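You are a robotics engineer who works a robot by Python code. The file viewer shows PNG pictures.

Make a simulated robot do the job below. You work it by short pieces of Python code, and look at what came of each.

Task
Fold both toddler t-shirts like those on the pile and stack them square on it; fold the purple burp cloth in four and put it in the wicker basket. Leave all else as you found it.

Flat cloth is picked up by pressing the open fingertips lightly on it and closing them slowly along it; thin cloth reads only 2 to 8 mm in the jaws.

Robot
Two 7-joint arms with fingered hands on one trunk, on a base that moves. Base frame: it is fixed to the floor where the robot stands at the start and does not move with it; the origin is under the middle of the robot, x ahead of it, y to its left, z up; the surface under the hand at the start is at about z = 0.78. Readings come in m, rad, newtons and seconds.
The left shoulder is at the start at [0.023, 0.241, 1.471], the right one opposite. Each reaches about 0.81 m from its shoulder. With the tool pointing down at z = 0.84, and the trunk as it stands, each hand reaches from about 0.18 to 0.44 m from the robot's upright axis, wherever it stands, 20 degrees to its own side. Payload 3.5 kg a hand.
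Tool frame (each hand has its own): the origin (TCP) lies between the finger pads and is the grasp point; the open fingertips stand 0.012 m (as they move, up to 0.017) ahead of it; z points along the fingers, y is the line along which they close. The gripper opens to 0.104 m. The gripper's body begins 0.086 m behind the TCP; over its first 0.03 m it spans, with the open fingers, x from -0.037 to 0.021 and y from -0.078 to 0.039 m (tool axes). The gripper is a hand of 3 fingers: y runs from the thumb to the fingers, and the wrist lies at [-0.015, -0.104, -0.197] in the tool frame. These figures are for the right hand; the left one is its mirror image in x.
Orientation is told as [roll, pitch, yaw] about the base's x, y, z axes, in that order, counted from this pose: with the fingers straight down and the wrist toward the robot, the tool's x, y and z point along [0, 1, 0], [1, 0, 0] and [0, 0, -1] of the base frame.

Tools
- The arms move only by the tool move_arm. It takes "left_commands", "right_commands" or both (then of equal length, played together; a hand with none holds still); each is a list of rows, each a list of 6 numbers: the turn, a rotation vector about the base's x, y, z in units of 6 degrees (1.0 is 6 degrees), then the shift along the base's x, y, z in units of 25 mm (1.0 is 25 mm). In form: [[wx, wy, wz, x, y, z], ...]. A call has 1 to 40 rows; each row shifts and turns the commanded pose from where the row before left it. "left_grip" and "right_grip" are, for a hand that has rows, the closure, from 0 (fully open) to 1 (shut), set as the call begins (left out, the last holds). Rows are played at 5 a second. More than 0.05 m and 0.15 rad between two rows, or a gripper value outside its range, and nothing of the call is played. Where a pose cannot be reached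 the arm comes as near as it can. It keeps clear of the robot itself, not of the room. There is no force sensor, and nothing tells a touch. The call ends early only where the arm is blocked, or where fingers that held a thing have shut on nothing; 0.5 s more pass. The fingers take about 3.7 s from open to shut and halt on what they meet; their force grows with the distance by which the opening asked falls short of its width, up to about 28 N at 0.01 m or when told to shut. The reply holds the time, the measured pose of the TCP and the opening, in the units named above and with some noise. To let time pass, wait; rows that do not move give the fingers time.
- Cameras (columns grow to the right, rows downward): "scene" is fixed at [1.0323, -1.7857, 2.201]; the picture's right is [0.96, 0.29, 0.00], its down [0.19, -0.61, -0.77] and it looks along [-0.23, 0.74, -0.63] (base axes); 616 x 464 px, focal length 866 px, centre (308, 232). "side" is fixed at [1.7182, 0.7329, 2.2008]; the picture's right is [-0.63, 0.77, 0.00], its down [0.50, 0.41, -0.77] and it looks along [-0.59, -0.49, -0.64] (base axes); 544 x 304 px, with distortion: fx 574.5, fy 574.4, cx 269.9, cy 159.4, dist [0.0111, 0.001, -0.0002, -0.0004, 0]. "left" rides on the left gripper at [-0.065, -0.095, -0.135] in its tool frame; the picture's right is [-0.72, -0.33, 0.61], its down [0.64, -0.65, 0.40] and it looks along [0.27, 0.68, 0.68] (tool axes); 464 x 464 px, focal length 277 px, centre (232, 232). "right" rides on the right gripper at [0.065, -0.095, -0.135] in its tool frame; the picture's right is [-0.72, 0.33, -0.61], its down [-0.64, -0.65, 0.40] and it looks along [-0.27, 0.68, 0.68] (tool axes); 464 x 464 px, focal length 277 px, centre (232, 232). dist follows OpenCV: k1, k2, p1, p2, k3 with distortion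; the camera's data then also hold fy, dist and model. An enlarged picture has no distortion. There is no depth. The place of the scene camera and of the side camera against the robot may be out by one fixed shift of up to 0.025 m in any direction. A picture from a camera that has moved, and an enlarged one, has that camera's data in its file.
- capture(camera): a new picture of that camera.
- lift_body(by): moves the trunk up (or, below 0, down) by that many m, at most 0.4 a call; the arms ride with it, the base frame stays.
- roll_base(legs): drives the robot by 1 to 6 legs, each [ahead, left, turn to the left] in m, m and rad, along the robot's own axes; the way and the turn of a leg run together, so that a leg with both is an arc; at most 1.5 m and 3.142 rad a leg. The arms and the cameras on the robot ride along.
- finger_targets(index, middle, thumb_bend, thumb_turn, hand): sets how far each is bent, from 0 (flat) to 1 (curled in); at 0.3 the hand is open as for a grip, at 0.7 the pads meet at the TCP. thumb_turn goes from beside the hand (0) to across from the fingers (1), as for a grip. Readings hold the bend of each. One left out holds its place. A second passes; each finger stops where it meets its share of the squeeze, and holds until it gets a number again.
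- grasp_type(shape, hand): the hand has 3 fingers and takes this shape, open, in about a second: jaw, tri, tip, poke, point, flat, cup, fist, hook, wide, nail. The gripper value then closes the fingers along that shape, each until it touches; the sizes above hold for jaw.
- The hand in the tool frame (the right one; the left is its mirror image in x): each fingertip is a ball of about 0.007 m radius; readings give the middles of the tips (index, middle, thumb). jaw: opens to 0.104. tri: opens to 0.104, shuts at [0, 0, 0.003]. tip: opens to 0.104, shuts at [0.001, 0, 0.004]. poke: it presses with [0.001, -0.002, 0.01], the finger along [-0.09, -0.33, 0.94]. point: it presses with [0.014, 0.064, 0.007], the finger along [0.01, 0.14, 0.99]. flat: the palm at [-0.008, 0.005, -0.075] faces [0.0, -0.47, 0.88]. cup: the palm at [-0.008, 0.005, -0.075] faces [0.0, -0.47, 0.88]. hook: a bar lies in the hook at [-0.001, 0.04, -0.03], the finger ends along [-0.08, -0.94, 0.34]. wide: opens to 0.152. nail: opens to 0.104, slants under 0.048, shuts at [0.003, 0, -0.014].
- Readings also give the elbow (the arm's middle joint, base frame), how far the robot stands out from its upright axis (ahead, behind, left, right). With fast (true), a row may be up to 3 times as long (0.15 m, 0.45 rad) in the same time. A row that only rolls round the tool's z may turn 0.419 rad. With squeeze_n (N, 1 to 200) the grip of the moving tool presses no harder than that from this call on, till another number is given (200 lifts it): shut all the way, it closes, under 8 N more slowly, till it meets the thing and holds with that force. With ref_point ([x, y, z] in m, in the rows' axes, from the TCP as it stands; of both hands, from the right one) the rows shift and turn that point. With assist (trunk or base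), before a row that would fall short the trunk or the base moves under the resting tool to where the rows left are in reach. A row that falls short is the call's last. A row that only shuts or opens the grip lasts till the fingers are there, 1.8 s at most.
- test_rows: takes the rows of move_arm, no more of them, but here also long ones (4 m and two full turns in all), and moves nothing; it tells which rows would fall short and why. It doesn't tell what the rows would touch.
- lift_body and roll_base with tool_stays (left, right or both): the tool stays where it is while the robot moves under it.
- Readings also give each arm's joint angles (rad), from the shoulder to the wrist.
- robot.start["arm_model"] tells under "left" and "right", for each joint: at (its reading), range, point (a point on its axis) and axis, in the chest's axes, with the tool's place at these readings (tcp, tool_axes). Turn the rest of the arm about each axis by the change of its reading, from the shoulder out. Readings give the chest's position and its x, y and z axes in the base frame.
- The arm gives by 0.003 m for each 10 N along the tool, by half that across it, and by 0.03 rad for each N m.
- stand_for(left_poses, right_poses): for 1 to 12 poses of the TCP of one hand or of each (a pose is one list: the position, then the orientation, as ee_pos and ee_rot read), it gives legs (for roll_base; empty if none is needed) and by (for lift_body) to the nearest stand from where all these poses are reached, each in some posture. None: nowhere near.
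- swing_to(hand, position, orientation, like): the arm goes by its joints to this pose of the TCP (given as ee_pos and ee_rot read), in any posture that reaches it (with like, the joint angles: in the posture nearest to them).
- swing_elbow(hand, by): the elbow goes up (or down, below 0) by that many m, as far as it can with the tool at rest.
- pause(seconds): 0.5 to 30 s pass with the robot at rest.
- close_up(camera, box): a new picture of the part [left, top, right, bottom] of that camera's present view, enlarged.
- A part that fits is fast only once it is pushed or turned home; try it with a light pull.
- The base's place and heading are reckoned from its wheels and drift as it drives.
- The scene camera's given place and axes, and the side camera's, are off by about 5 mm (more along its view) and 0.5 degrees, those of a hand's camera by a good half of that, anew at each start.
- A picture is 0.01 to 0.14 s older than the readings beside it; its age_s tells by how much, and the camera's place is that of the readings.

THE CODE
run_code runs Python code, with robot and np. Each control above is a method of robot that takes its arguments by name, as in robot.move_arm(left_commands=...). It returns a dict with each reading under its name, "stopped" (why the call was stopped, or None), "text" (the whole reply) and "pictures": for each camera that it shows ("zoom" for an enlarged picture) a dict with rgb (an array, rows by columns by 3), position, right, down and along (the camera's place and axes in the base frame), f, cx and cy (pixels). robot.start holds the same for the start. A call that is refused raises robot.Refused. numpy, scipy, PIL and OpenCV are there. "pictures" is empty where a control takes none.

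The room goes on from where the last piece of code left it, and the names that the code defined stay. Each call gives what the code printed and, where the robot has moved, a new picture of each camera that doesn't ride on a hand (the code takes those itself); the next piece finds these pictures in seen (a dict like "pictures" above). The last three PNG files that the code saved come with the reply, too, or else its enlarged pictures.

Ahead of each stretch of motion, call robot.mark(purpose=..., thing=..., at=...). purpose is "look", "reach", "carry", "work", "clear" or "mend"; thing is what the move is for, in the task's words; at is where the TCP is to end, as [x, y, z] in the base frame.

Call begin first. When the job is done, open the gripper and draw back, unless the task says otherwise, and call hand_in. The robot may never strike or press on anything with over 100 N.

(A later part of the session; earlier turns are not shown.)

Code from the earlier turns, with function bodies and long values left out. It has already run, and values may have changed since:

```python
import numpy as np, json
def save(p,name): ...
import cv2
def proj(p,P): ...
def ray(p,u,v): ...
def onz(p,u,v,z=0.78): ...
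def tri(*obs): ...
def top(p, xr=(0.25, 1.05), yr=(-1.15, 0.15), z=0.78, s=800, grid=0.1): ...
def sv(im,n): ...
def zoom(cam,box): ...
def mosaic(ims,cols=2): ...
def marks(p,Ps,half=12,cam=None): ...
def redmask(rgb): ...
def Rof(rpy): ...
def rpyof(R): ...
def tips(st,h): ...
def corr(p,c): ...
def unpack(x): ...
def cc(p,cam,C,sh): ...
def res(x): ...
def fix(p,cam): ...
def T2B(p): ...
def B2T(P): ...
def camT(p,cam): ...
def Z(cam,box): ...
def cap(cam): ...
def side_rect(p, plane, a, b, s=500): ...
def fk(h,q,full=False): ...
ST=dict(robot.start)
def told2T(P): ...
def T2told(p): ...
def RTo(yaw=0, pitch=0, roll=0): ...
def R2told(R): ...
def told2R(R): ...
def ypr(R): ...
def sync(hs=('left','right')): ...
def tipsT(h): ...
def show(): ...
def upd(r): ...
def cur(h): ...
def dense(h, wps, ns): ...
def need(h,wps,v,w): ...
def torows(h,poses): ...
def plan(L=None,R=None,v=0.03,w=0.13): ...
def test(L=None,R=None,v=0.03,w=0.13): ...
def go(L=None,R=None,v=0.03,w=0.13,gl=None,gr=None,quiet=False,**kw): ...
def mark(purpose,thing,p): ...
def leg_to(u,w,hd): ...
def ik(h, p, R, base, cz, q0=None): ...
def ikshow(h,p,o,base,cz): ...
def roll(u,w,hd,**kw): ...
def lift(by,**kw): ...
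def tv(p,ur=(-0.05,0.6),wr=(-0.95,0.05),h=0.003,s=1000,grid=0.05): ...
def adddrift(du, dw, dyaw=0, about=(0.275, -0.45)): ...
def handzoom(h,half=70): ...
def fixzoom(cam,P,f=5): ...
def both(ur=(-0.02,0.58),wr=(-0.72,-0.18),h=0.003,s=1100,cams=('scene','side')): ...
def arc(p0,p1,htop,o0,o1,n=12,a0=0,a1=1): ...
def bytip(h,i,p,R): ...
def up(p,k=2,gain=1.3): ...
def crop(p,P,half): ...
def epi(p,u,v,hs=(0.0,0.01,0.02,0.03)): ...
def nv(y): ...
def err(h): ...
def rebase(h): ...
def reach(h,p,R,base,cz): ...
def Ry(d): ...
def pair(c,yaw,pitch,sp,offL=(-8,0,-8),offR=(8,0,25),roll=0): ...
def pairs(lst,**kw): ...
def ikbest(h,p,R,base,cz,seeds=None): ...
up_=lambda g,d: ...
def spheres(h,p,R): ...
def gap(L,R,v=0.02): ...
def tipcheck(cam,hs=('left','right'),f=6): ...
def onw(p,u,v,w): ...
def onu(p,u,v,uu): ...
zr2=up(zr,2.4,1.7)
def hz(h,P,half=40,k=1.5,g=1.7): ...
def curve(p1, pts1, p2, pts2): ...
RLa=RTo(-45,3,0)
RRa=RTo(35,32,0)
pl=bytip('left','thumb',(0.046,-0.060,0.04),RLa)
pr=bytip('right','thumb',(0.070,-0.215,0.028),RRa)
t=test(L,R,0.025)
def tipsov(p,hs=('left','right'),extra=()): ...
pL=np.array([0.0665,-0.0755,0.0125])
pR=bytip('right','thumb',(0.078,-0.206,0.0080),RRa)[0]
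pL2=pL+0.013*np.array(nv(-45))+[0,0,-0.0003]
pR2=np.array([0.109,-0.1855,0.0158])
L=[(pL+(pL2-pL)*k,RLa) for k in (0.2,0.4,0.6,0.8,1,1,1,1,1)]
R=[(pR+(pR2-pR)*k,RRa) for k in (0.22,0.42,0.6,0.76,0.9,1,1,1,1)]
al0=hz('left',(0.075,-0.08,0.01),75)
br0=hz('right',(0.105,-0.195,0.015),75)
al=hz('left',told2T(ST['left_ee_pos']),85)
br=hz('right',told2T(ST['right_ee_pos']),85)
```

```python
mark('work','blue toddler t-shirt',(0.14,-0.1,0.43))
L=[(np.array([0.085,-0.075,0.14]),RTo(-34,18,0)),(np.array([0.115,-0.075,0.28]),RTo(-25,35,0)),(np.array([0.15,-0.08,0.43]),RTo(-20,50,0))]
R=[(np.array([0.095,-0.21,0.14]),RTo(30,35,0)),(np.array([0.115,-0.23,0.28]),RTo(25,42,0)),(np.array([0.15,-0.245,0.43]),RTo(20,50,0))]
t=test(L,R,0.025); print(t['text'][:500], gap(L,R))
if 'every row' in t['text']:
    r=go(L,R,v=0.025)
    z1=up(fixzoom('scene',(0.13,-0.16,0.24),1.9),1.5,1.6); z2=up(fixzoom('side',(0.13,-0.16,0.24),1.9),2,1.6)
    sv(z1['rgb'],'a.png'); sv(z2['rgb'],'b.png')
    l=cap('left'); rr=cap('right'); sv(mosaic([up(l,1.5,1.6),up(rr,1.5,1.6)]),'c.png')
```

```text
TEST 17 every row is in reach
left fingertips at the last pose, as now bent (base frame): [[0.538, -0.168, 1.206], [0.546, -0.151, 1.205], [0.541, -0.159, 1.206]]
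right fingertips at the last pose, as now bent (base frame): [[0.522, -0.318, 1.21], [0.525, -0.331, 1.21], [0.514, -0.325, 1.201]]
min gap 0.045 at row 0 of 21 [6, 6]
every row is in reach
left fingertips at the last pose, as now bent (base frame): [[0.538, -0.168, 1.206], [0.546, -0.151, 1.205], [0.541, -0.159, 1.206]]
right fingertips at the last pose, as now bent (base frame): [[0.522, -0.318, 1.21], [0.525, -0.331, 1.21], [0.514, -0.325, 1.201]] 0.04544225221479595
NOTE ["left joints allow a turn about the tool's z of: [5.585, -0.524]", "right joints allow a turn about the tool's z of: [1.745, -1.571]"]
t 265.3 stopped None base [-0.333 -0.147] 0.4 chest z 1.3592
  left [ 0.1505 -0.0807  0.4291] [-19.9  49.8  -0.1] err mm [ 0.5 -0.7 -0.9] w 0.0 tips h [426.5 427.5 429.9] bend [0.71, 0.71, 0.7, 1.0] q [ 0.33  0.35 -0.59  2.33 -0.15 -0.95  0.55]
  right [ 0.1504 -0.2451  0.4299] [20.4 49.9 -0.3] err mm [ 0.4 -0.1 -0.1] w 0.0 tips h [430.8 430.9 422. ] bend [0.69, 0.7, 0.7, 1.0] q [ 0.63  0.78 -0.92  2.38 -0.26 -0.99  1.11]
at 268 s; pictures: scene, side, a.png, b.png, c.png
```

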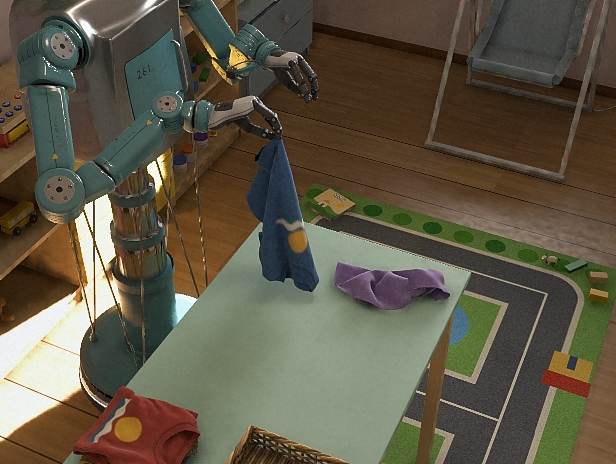

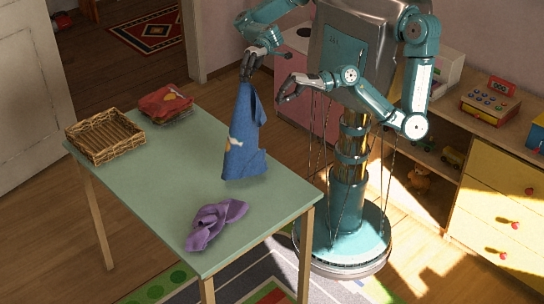

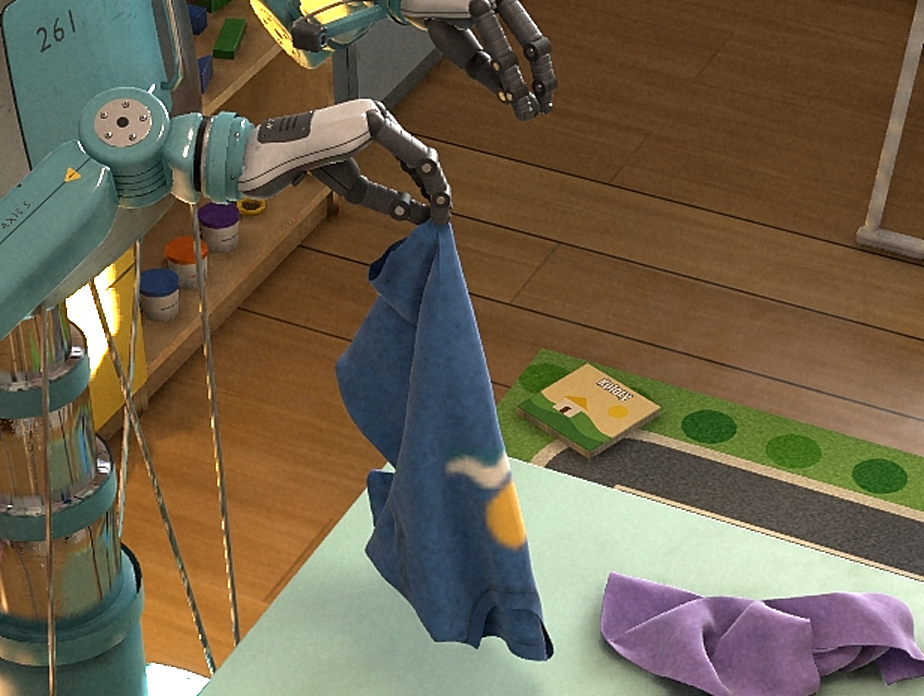

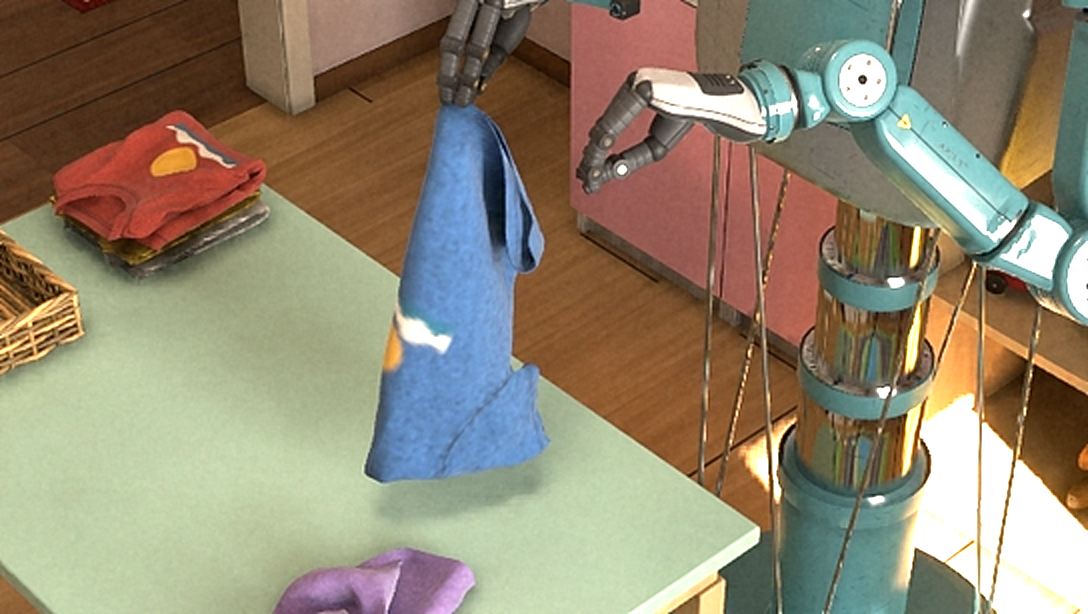

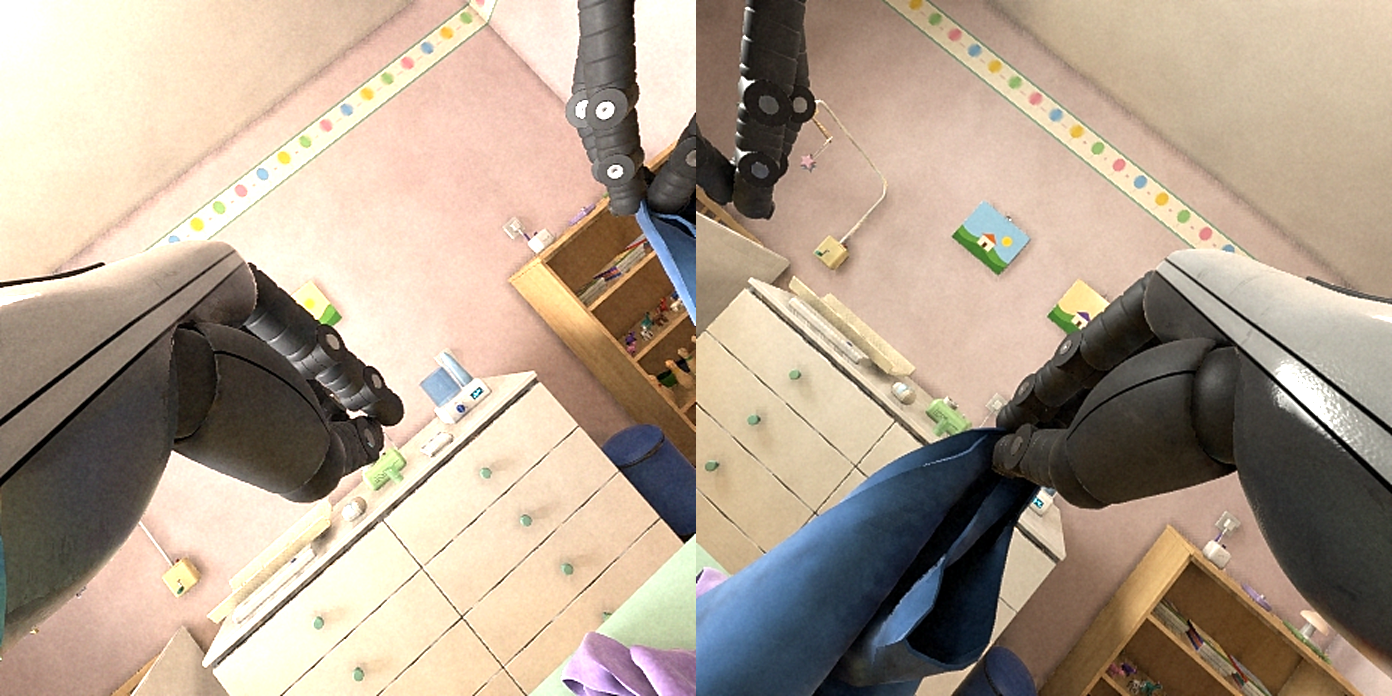

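```python
P=(0.09,-0.24,0.33)
z1=up(fixzoom('scene',P,5),1.5,1.9); z2=up(fixzoom('side',P,4),2,1.6)
sv(z1['rgb'],'a.png'); sv(z2['rgb'],'b.png')
zr=up(Z('right',[0,244,260,464]),2,2.0); sv(zr['rgb'],'c.png')
```

```text
at 270 s; pictures: a.png, b.png, c.png
```

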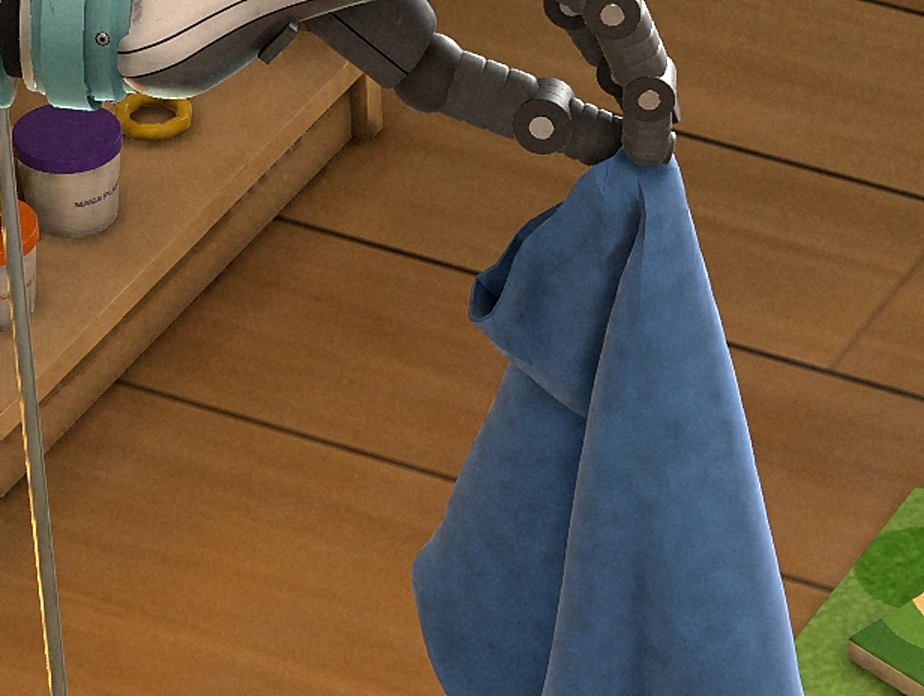

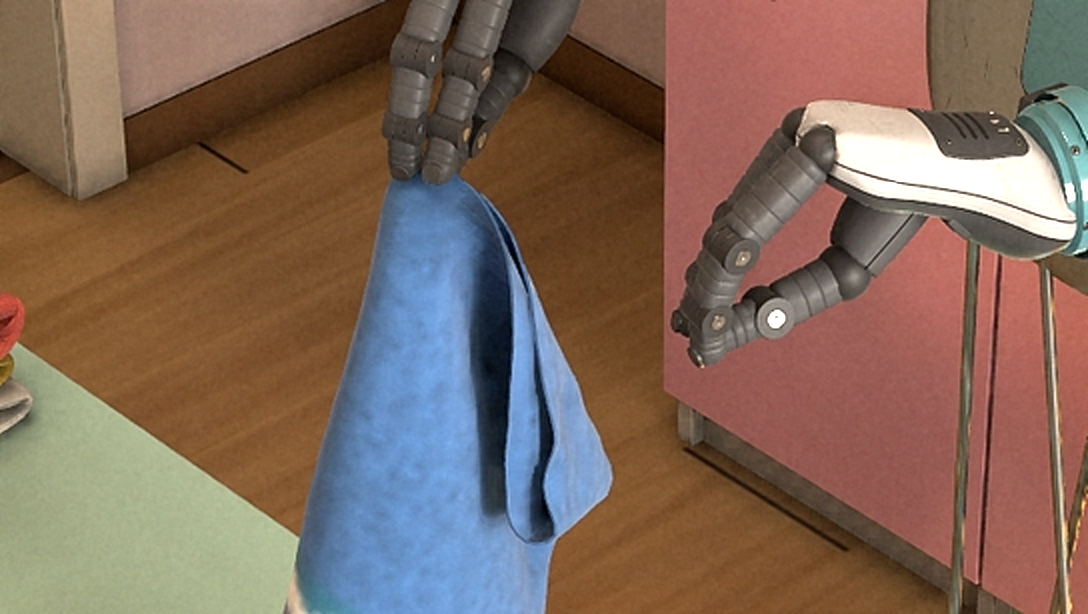

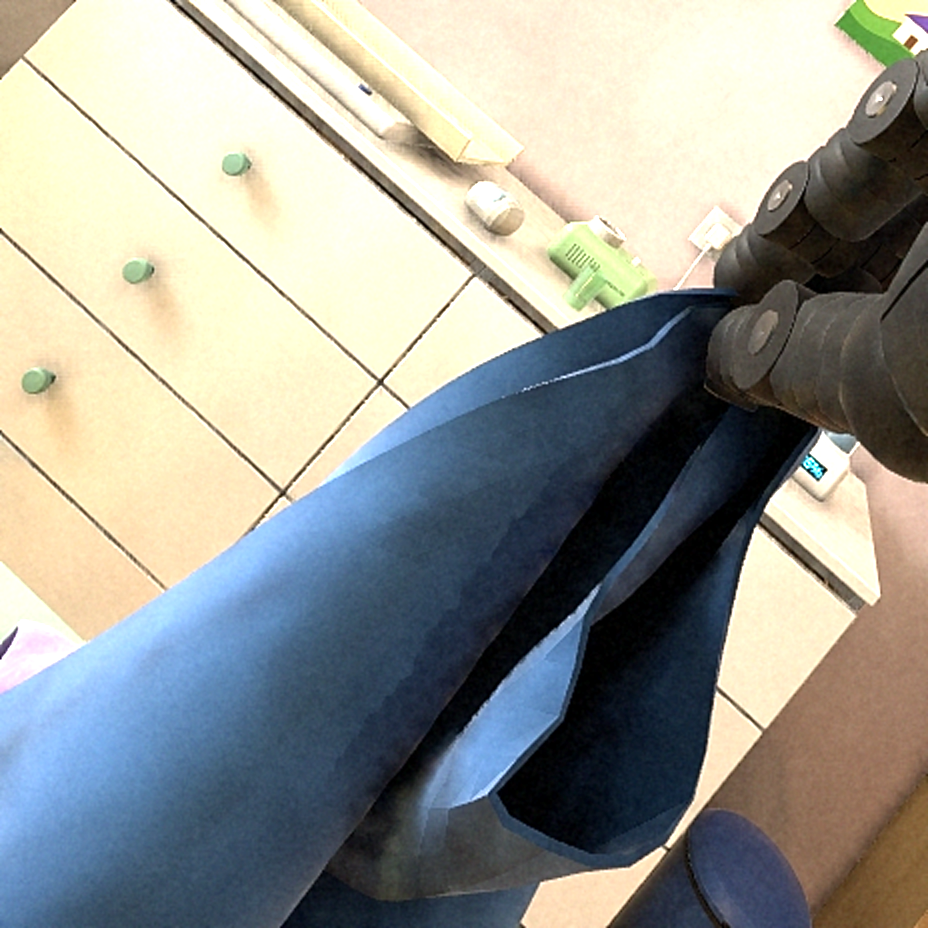

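```python
X,e=tri((z1,413,572),(z2,611,480)); print('bulge',X.round(4),np.round(e,4))
X,e=tri((z1,475,320),(zr,630,862)); print('right loop',X.round(4),np.round(e,4))
print(epi(zr,497,795,(0.35,0.36,0.37,0.38)))
G=np.array([0.152,-0.243,0.424])
for h in (0.2,0.22,0.24,0.26,0.28,0.3,0.32):
    p=onz(z2,535,541,h); print(p.round(3),np.linalg.norm(p-G).round(3),np.round(proj(z1,p)), np.round(proj(zr,p)))
z3=up(fixzoom('scene',(0.09,-0.2,0.2),4),1.5,1.9); z4=up(fixzoom('side',(0.09,-0.2,0.2),3),2,1.6)
im=z3['rgb'].copy()
for h in (0.2,0.22,0.24,0.26,0.28,0.3,0.32):
    u,v=proj(z3,onz(z2,535,541,h)); cv2.circle(im,(int(u),int(v)),4,(255,0,0),1)
sv(im,'a.png'); sv(z4['rgb'],'b.png')
```

```text
bulge [ 0.0639 -0.2308  0.2347] [0.0004 0.0004]
right loop [ 0.1128 -0.2735  0.3688] [0.0002 0.0002]
[[ 0.1354 -0.258   0.35  ]
 [ 0.1193 -0.2562  0.36  ]
 [ 0.1031 -0.2544  0.37  ]
 [ 0.087  -0.2527  0.38  ]]
[ 0.087 -0.255  0.2  ] 0.233 [447. 725.] [-900. 2535.]
[ 0.105 -0.235  0.22 ] 0.209 [527. 652.] [-579. 1809.]
[ 0.123 -0.215  0.24 ] 0.188 [608. 579.] [-365. 1323.]
[ 0.141 -0.195  0.26 ] 0.171 [689. 505.] [-211.  975.]
[ 0.158 -0.175  0.28 ] 0.159 [770. 431.] [-95. 713.]
[ 0.176 -0.155  0.3  ] 0.154 [852. 356.] [ -5. 510.]
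[ 0.194 -0.135  0.32 ] 0.156 [934. 282.] [ 67. 346.]
at 270 s; pictures: a.png, b.png
```

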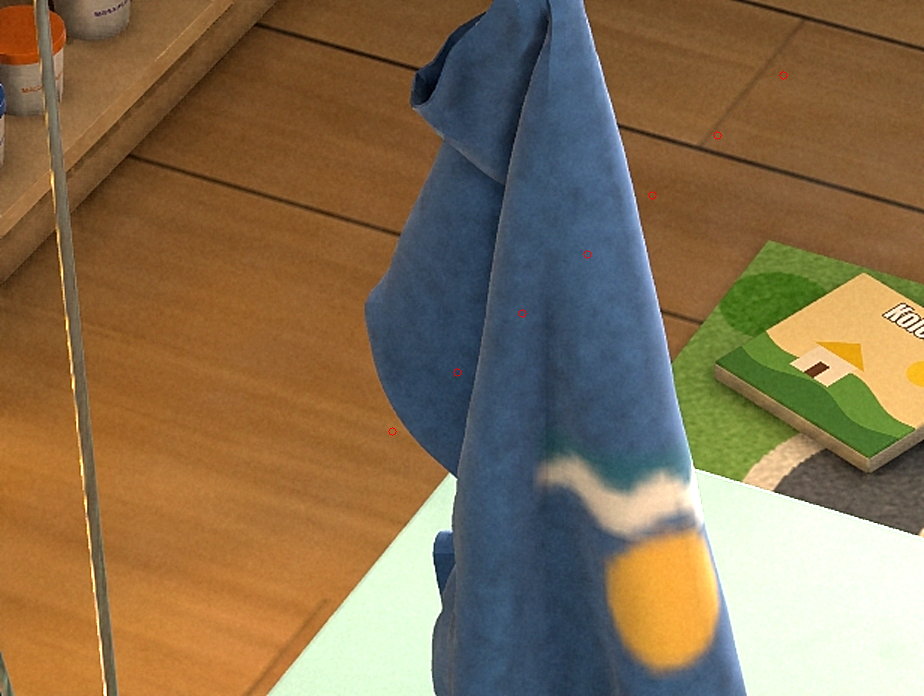

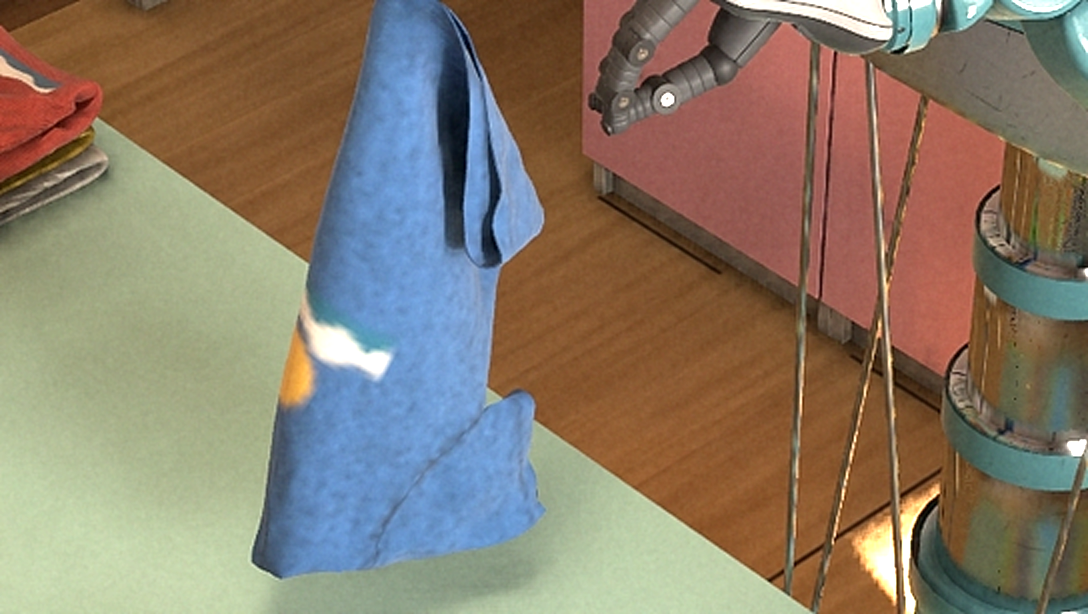

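```python
def HS(h,a,dn=0,rl=0):
    # handshake pose: z toward azimuth a, dn deg below level, jaws closing level; rl turns back toward the palm-down pose
    a=np.radians(a); d=np.radians(dn); s=1 if h=='left' else -1
    z=np.array([np.cos(a)*np.cos(d),np.sin(a)*np.cos(d),-np.sin(d)]); y=s*np.array([-np.sin(a),np.cos(a),0])
    up_=np.cross(z,np.array([-np.sin(a),np.cos(a),0])); 
    y=np.cos(np.radians(rl))*y+np.sin(np.radians(rl))*up_
    return np.column_stack([np.cross(y,z),y,z])
print(RTo(0,0,0).round(2)); print(HS('left',-70,20).round(2))
for (pr,yr,pit,pl,a,dn) in [((0.10,-0.19,0.44),80,40,(0.075,-0.13,0.25),-75,15),((0.13,-0.19,0.44),75,35,(0.10,-0.13,0.25),-80,15),((0.08,-0.17,0.44),85,45,(0.05,-0.11,0.25),-75,15)]:
    L=[(np.array([0.11,-0.05,0.35]),HS('left',-45,30,45)),(np.array(pl),HS('left',a,dn))]
    R=[((np.array(pr)+[0.15,-0.245,0.43])/2,RTo((20+yr)/2,45,0)),(np.array(pr),RTo(yr,pit,0))]
    t=test(L,R,0.025); print(t['text'][:400].split('left fingertips')[0], gap(L,R))
```

```text
[[ 0.  1.  0.]
 [ 1.  0.  0.]
 [ 0.  0. -1.]]
[[-0.12  0.94  0.32]
 [ 0.32  0.34 -0.88]
 [-0.94  0.   -0.34]]
TEST 13 every row is in reach
left fingertips at the last pose, as now bent (base frame): [[0.462, -0.206, 1.035], [0.462, -0.201, 1.015], [0.456, -0.2, 1.026]]
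right fingertips at the last pose, as now bent (base frame): [[0.471, -0.255, 1.218], [0.484, -0.259, 1.218], [0.473, -0.268, 1.211]]
min gap 0.124 at row 0 of 13 [7, 7]
every row is in reach
 0.1237477595174107
TEST 13 every row is in reach
left fingertips at the last pose, as now bent (base frame): [[0.486, -0.209, 1.035], [0.487, -0.205, 1.015], [0.481, -0.203, 1.026]]
right fingertips at the last pose, as now bent (base frame): [[0.501, -0.259, 1.217], [0.514, -0.264, 1.217], [0.502, -0.272, 1.212]]
min gap 0.123 at row 0 of 13 [0, 0]
every row is in reach
 0.12301972531461192
TEST 13 every row is in reach
left fingertips at the last pose, as now bent (base frame): [[0.439, -0.183, 1.035], [0.44, -0.178, 1.015], [0.434, -0.177, 1.026]]
right fingertips at the last pose, as now bent (base frame): [[0.453, -0.233, 1.219], [0.467, -0.236, 1.219], [0.457, -0.244, 1.211]]
min gap 0.122 at row 0 of 13 [7, 7]
every row is in reach
 0.12198963300230488
at 270 s; pictures: scene, side
```

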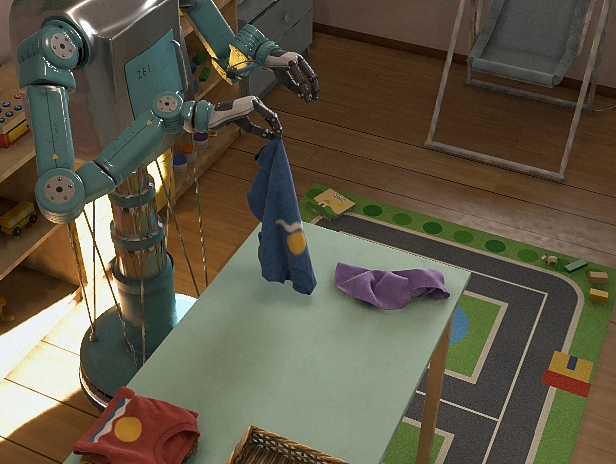

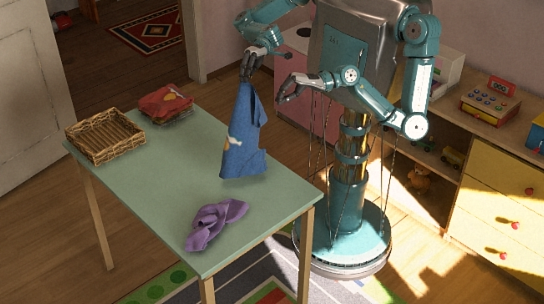

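```python
mark('mend','blue toddler t-shirt',(0.09,-0.21,0.24))
pr=np.array([0.135,-0.21,0.44])
L=[(np.array([0.10,-0.04,0.35]),HS('left',-45,30,45)),(np.array([0.07,-0.105,0.255]),HS('left',-72,15))]
R=[((pr+[0.15,-0.245,0.43])/2,RTo(52,48,0)),(pr,RTo(85,45,0))]
t=test(L,R,0.02,0.10); print(t['text'][:400].split('left fingertips')[0], gap(L,R))
if 'every row' in t['text']:
    r=go(L,R,v=0.02,w=0.10,gl=0.68)
    l=up(cap('left'),2,1.7); sv(l['rgb'],'a.png')
    P=(0.11,-0.22,0.27)
    z1=up(fixzoom('scene',P,3),1.2,1.9); z2=up(fixzoom('side',P,3),1.6,1.6)
    sv(mosaic([z1,z2]),'b.png')
```

```text
TEST 15 every row is in reach
left fingertips at the last pose, as now bent (base frame): [[0.46, -0.18, 1.039], [0.461, -0.175, 1.02], [0.454, -0.174, 1.031]]
right fingertips at the last pose, as now bent (base frame): [[0.503, -0.28, 1.219], [0.516, -0.283, 1.219], [0.506, -0.292, 1.211]]
min gap 0.127 at row 0 of 13 [7, 7]
every row is in reach
 0.12719796822553775
NOTE ["left joints allow a turn about the tool's z of: [5.411, -1.047]", "right joints allow a turn about the tool's z of: [4.189, -6.283]"]
t 273.8 stopped None base [-0.333 -0.147] 0.4 chest z 1.3592
  left [ 0.0701 -0.1049  0.2543] [ 18.2   0.1 -74.9] err mm [ 0.1  0.1 -0.7] w 0.0339 tips h [258.2 243.2 252.9] bend [0.57, 0.57, 0.57, 1.0] q [-0.18  0.34 -0.44  2.02  0.42 -0.31  1.19]
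  right [ 0.1355 -0.2106  0.44  ] [85.1 44.9  0.1] err mm [ 0.5 -0.6  0. ] w 0.0 tips h [439.4 440.4 432. ] bend [0.7, 0.7, 0.7, 1.0] q [ 1.76  0.83 -2.02  1.66  0.28  0.7   1.19]
at 275 s; pictures: scene, side, a.png, b.png
```

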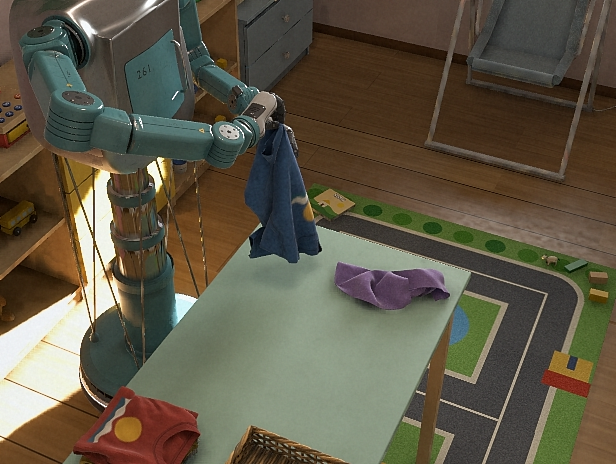

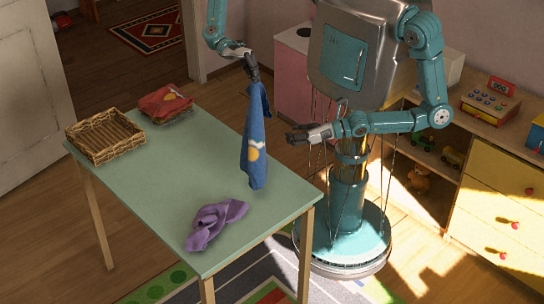

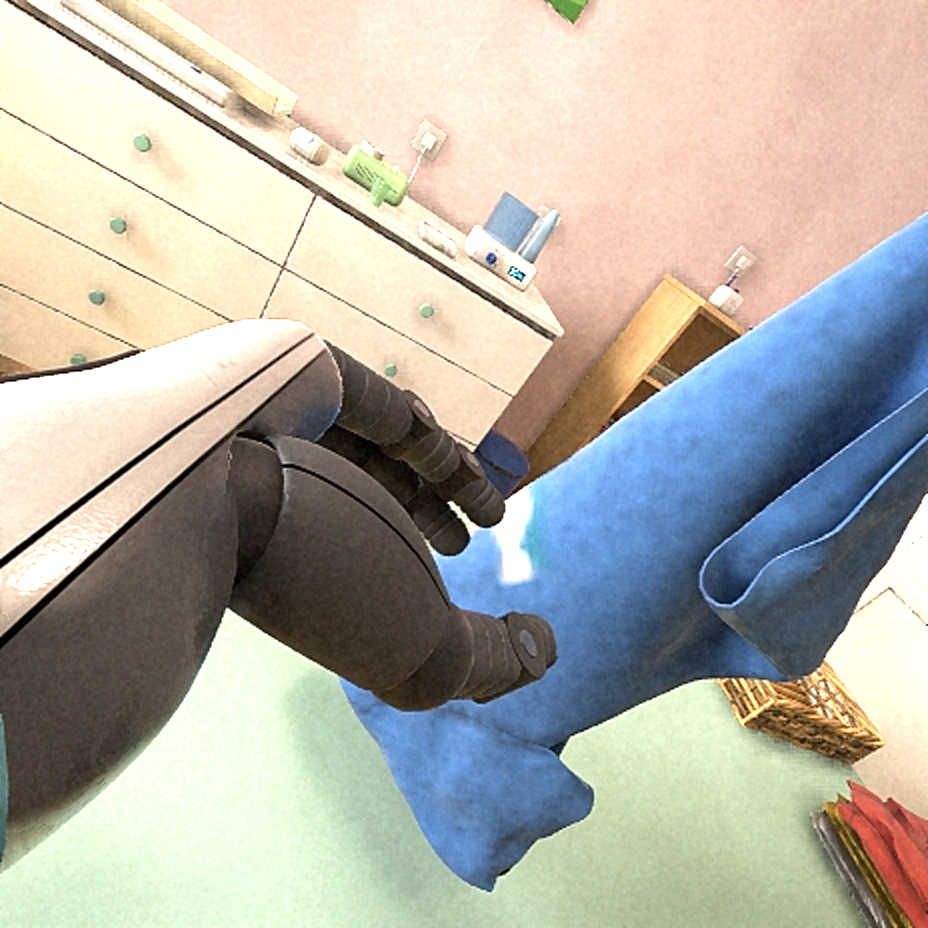

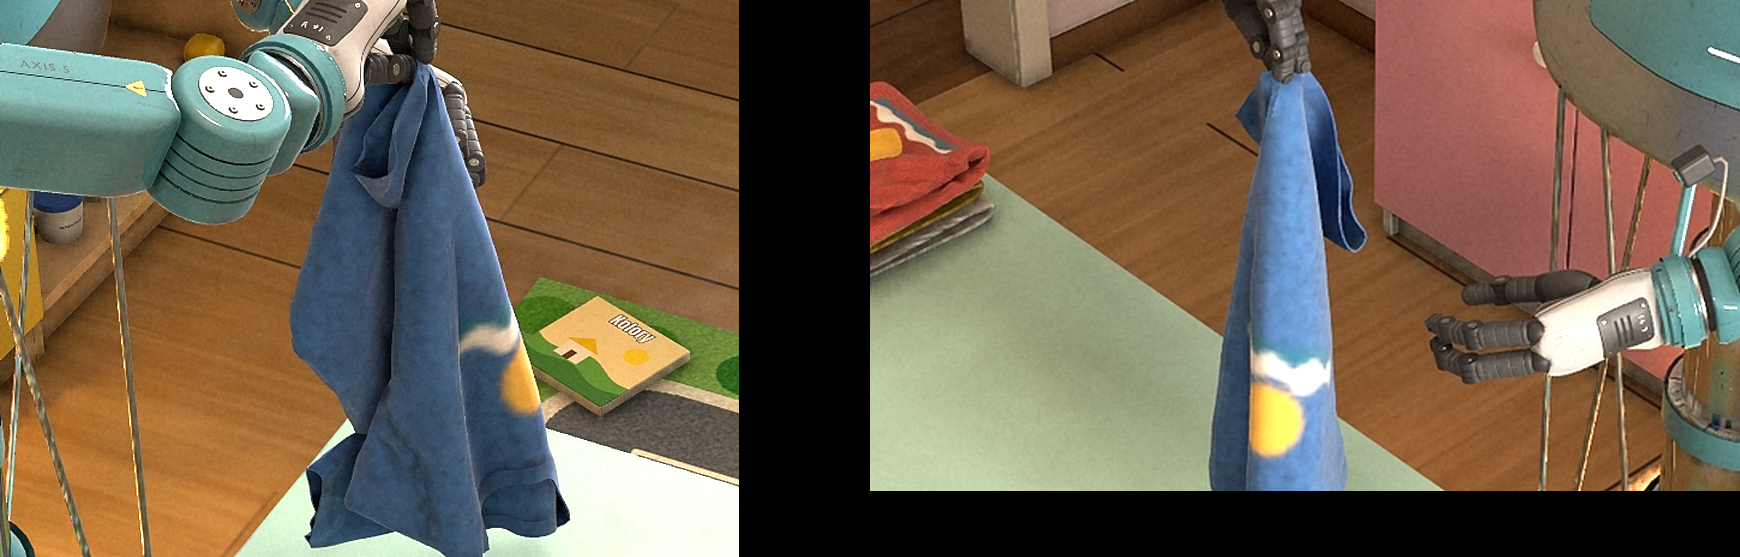

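```python
zl=up(Z('left',[324,170,464,350]),2,1.6); zs=up(fixzoom('side',(0.10,-0.24,0.28),6),2.4,1.9)
sv(zl['rgb'],'a.png'); sv(zs['rgb'],'b.png')
print(tri((l,712,600),(z2,1352-870,250)))
```

```text
(array([ 0.08572635, -0.19786557,  0.27045347]), [np.float64(0.0016741252223575497), np.float64(0.0016741252223575307)])
at 275 s; pictures: a.png, b.png
```

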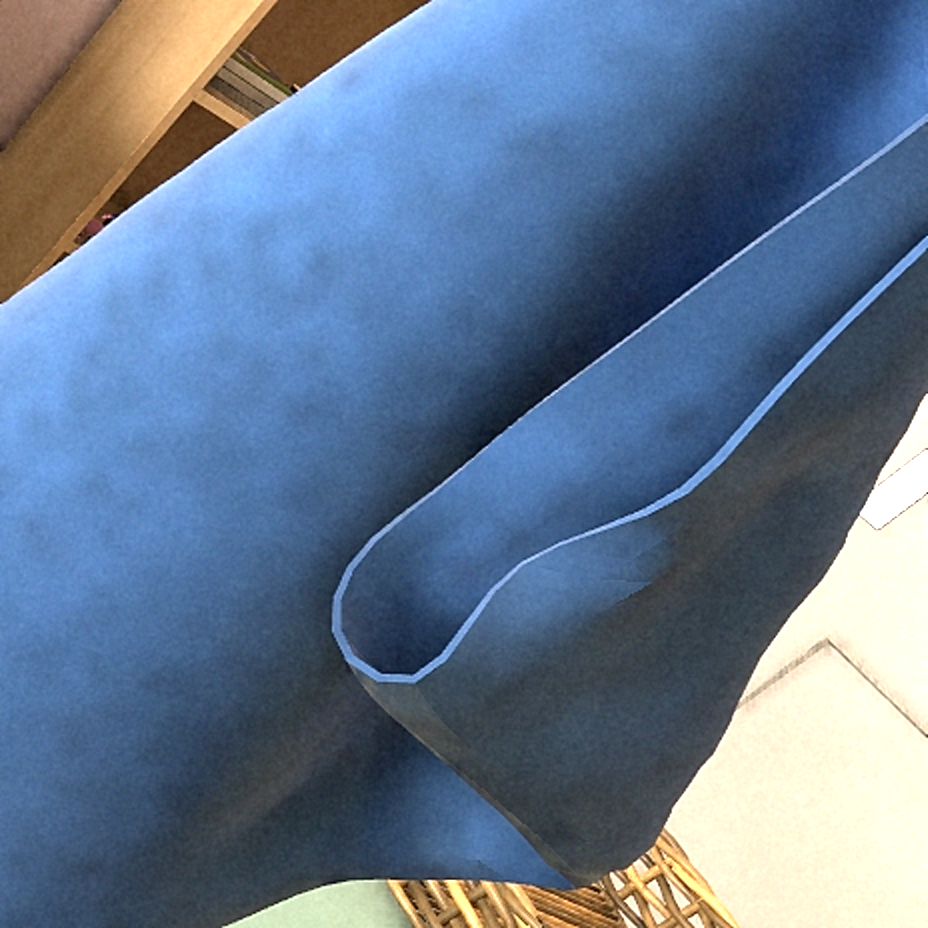

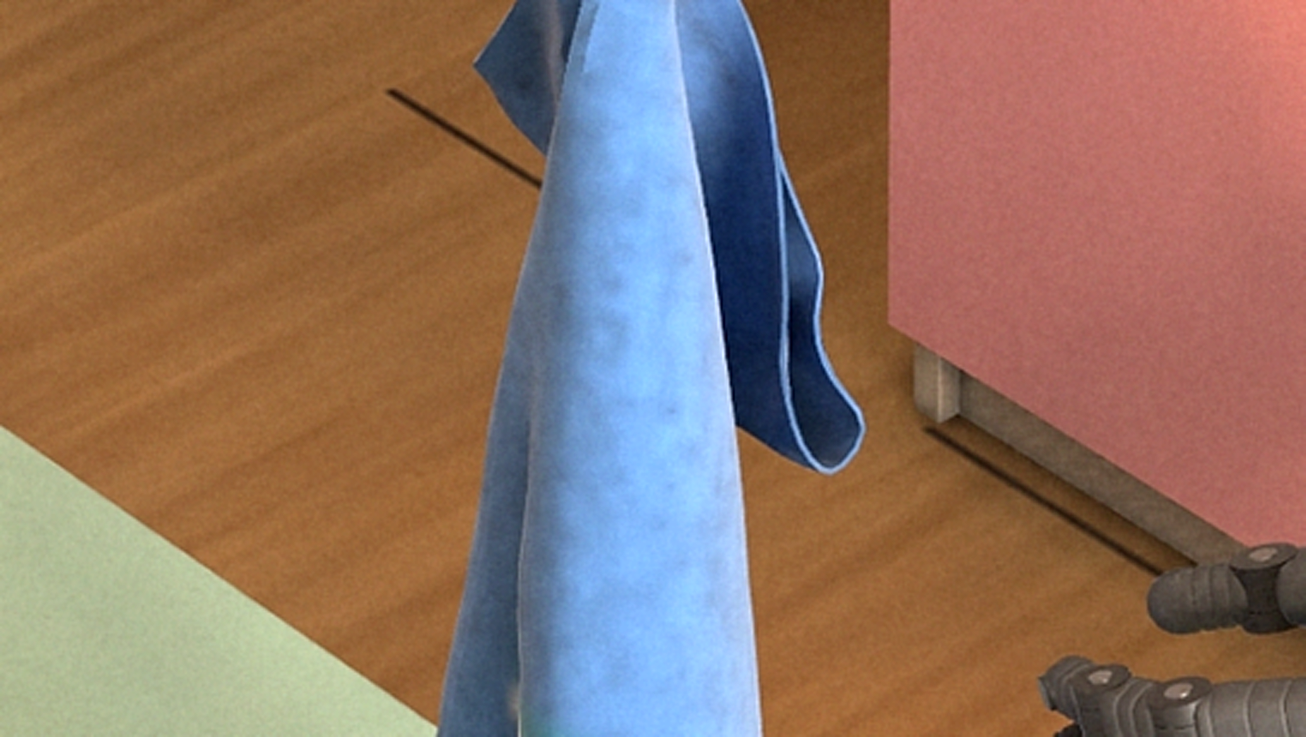

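```python
print('front layer'); F=curve(zl,[(900,138),(700,283),(510,427),(378,537),(337,620)],zs,[(745,10),(775,140),(784,220),(785,350),(795,430),(812,465),(832,472)])
print('back layer'); Bk=curve(zl,[(900,265),(685,490),(520,567),(445,658),(412,679),(380,677)],zs,[(778,150),(820,265),(822,360),(862,415),(860,445),(845,465),(832,472)])
print('bulge',tri((l,805,675),(z1,293,345)))
print('print end',tri((l,535,580),(z2,1330-870,385)))
print('sleeve tip',tri((l,492,890),(z1,305,540)), tri((l,592,800),(z1,305,470)))
```

```text
front layer
(900, 138) [ 0.097  -0.2021  0.3668] 0.0 37 240
(700, 283) [ 0.0972 -0.1982  0.3399] 0.0002 85 240
(510, 427) [ 0.0988 -0.1962  0.3098] 0.0 119 240
(378, 537) [ 0.0974 -0.1933  0.286 ] 0.0 166 240
(337, 620) [ 0.0912 -0.1934  0.2738] 0.0 209 240
back layer
(900, 265) [ 0.089  -0.2093  0.3552] 0.0002 0 240
(685, 490) [ 0.0799 -0.2045  0.3194] 0.0 42 240
(520, 567) [ 0.0834 -0.2     0.2977] 0.0001 79 240
(445, 658) [ 0.0766 -0.1958  0.2835] 0.0001 112 240
(412, 679) [ 0.076  -0.1941  0.2787] 0.0 131 240
(380, 677) [ 0.078  -0.1923  0.2757] 0.0 153 240
bulge (array([ 0.08876435, -0.28032307,  0.25494955]), [np.float64(0.001574071554096885), np.float64(0.0015740715540969845)])
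print end (array([ 0.13985376, -0.16766252,  0.20207499]), [np.float64(0.008647591582274008), np.float64(0.008647591582273934)])
sleeve tip (array([ 0.06779499, -0.2411176 ,  0.05686706]), [np.float64(0.0013302343689066242), np.float64(0.0013302343689066047)]) (array([ 0.0814905 , -0.25558202,  0.13374308]), [np.float64(0.0038243545128725494), np.float64(0.00382435451287266)])
at 275 s; pictures: none, as the robot has not moved
```

```python
mark('mend','blue toddler t-shirt',(0.088,-0.222,0.288))
Rg=HS('left',-72,10)
L=[(np.array([0.082,-0.16,0.288]),Rg),(np.array([0.0875,-0.19,0.289]),Rg),(np.array([0.088,-0.222,0.287]),Rg)]
t=test(L,None,0.015); print(t['text'][:400].split('left fingertips')[0])
if 'every row' in t['text']:
    r=go(L,None,v=[0.02,0.011,0.011],gl=0.63)
    zl=hz('left',told2T(ST['left_ee_pos']),85,1.5,1.5); zs=up(fixzoom('side',(0.10,-0.22,0.29),6),1.6,1.9)
    sv(mosaic([zl,zs]),'a.png')
```

```text
TEST 11 every row is in reach
left fingertips at the last pose, as now bent (base frame): [[0.482, -0.294, 1.071], [0.482, -0.291, 1.054], [0.434, -0.3, 1.065]]
every row is in reach

NOTE ["left joints allow a turn about the tool's z of: [5.236, 0.0]"]
t 277.5 stopped None base [-0.333 -0.147] 0.4 chest z 1.3593
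  left [ 0.0887 -0.2225  0.2866] [ 18.2  -0.1 -80. ] err mm [ 0.7 -0.5 -0.4] w 0.0372 tips h [292.  275.4 286.4] bend [0.55, 0.55, 0.56, 1.0] q [-0.1  -0.03 -0.54  1.88  0.18 -0.36  1.18]
  right [ 0.1357 -0.2102  0.4395] [85.  44.9  0.1] err mm [ 0.7 -0.2 -0.5] w 0.0 tips h [438.9 439.9 431.5] bend [0.7, 0.7, 0.7, 1.0] q [ 1.75  0.83 -2.02  1.66  0.28  0.69  1.19]
at 279 s; pictures: scene, side, a.png
```

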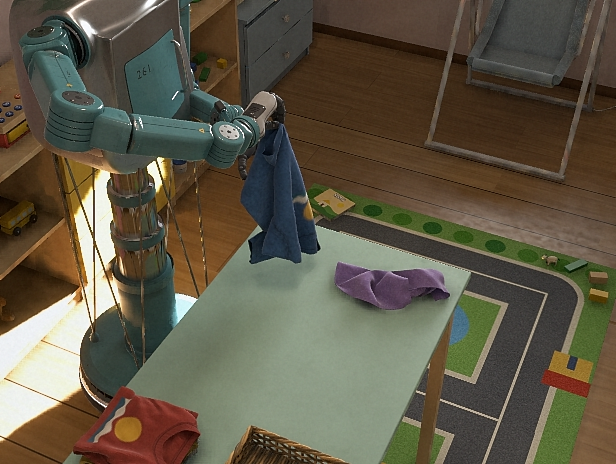

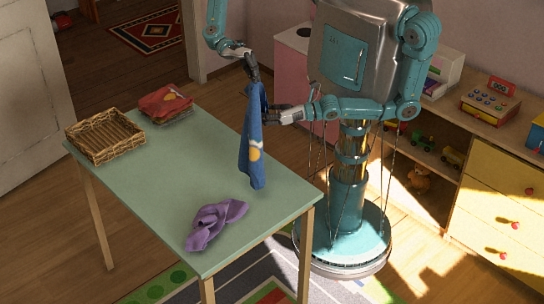

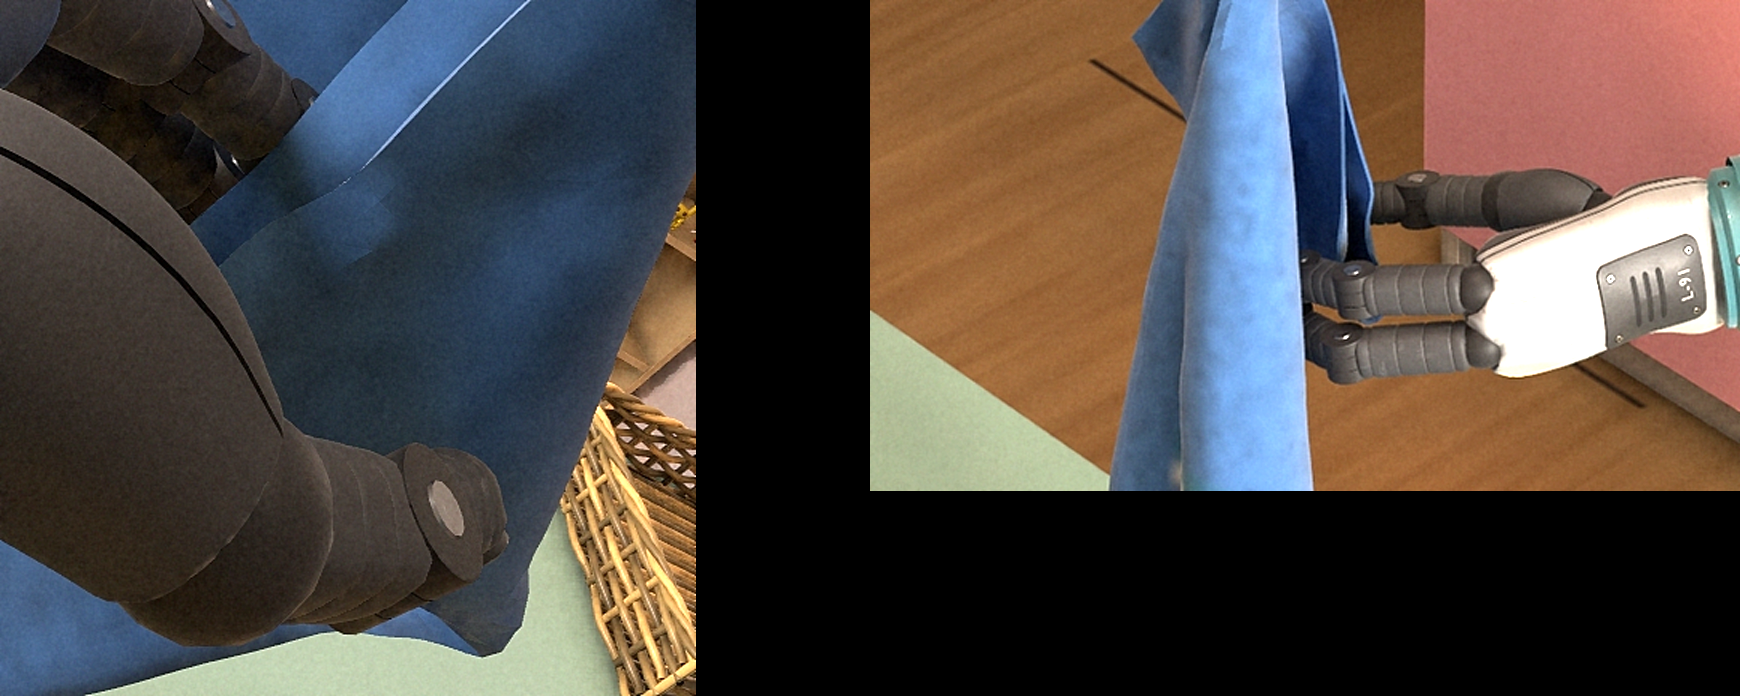

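```python
p0=np.array([0.088,-0.222,0.287])
r=go([(p0+[0.001,-0.002,0],Rg)]*1+[(p0+[0.001,-0.002,0],Rg)]*6,None,v=0.01,gl=1,quiet=True)
L=[(np.array([0.10,-0.175,0.32]),HS('left',-62,16,25)),(np.array([0.13,-0.125,0.39]),HS('left',-45,30,60)),(np.array([0.16,-0.10,0.45]),RTo(-25,52,0))]
R=[(np.array([0.138,-0.225,0.44]),RTo(68,46,0)),(np.array([0.148,-0.243,0.44]),RTo(45,48,0)),(np.array([0.16,-0.255,0.44]),RTo(25,52,0))]
print([round(np.linalg.norm(a[0]-b[0]),3) for a,b in zip(L,R)])
t=test(L,R,0.02); print(t['text'][:400].split('left fingertips')[0], gap(L,R))
if 'every row' in t['text']:
    r=go(L,R,v=0.02)
    z1=up(fixzoom('scene',(0.15,-0.18,0.25),1.9),1.3,1.6); z2=up(fixzoom('side',(0.15,-0.18,0.25),1.8),1.8,1.6)
    sv(mosaic([z1,z2]),'a.png')
    l=cap('left'); rr=cap('right'); sv(mosaic([up(l,1.5,1.6),up(rr,1.5,1.6)]),'c.png')
```

```text
NOTE ["left joints allow a turn about the tool's z of: [5.236, 0.0]"]
[np.float64(0.135), np.float64(0.129), np.float64(0.155)]
TEST 13 every row is in reach
left fingertips at the last pose, as now bent (base frame): [[0.546, -0.191, 1.228], [0.557, -0.175, 1.226], [0.545, -0.18, 1.219]]
right fingertips at the last pose, as now bent (base frame): [[0.53, -0.329, 1.219], [0.535, -0.342, 1.219], [0.523, -0.338, 1.21]]
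min gap 0.083 at row 6 of 13 [7, 7]
every row is in reach
 0.08302858052215359
NOTE ["left joints allow a turn about the tool's z of: [1.222, -0.698]", "right joints allow a turn about the tool's z of: [1.745, -5.411]"]
t 284.6 stopped None base [-0.333 -0.147] 0.4 chest z 1.3597
  left [ 0.1602 -0.1002  0.4498] [-24.7  52.1  -0.2] err mm [ 0.2 -0.2 -0.2] w 0.0 tips h [447.9 448.6 441.2] bend [0.7, 0.71, 0.7, 1.0] q [ 0.44  0.4  -0.64  2.29 -0.08 -0.9   0.6 ]
  right [ 0.1617 -0.255   0.4396] [24.9 52.3 -0.1] err mm [ 1.7 -0.  -0.4] w 0.0 tips h [439.1 440.7 432.4] bend [0.71, 0.7, 0.7, 1.0] q [ 0.58  0.83 -0.82  2.33 -0.18 -0.79  1.09]
at 287 s; pictures: scene, side, a.png, c.png
```

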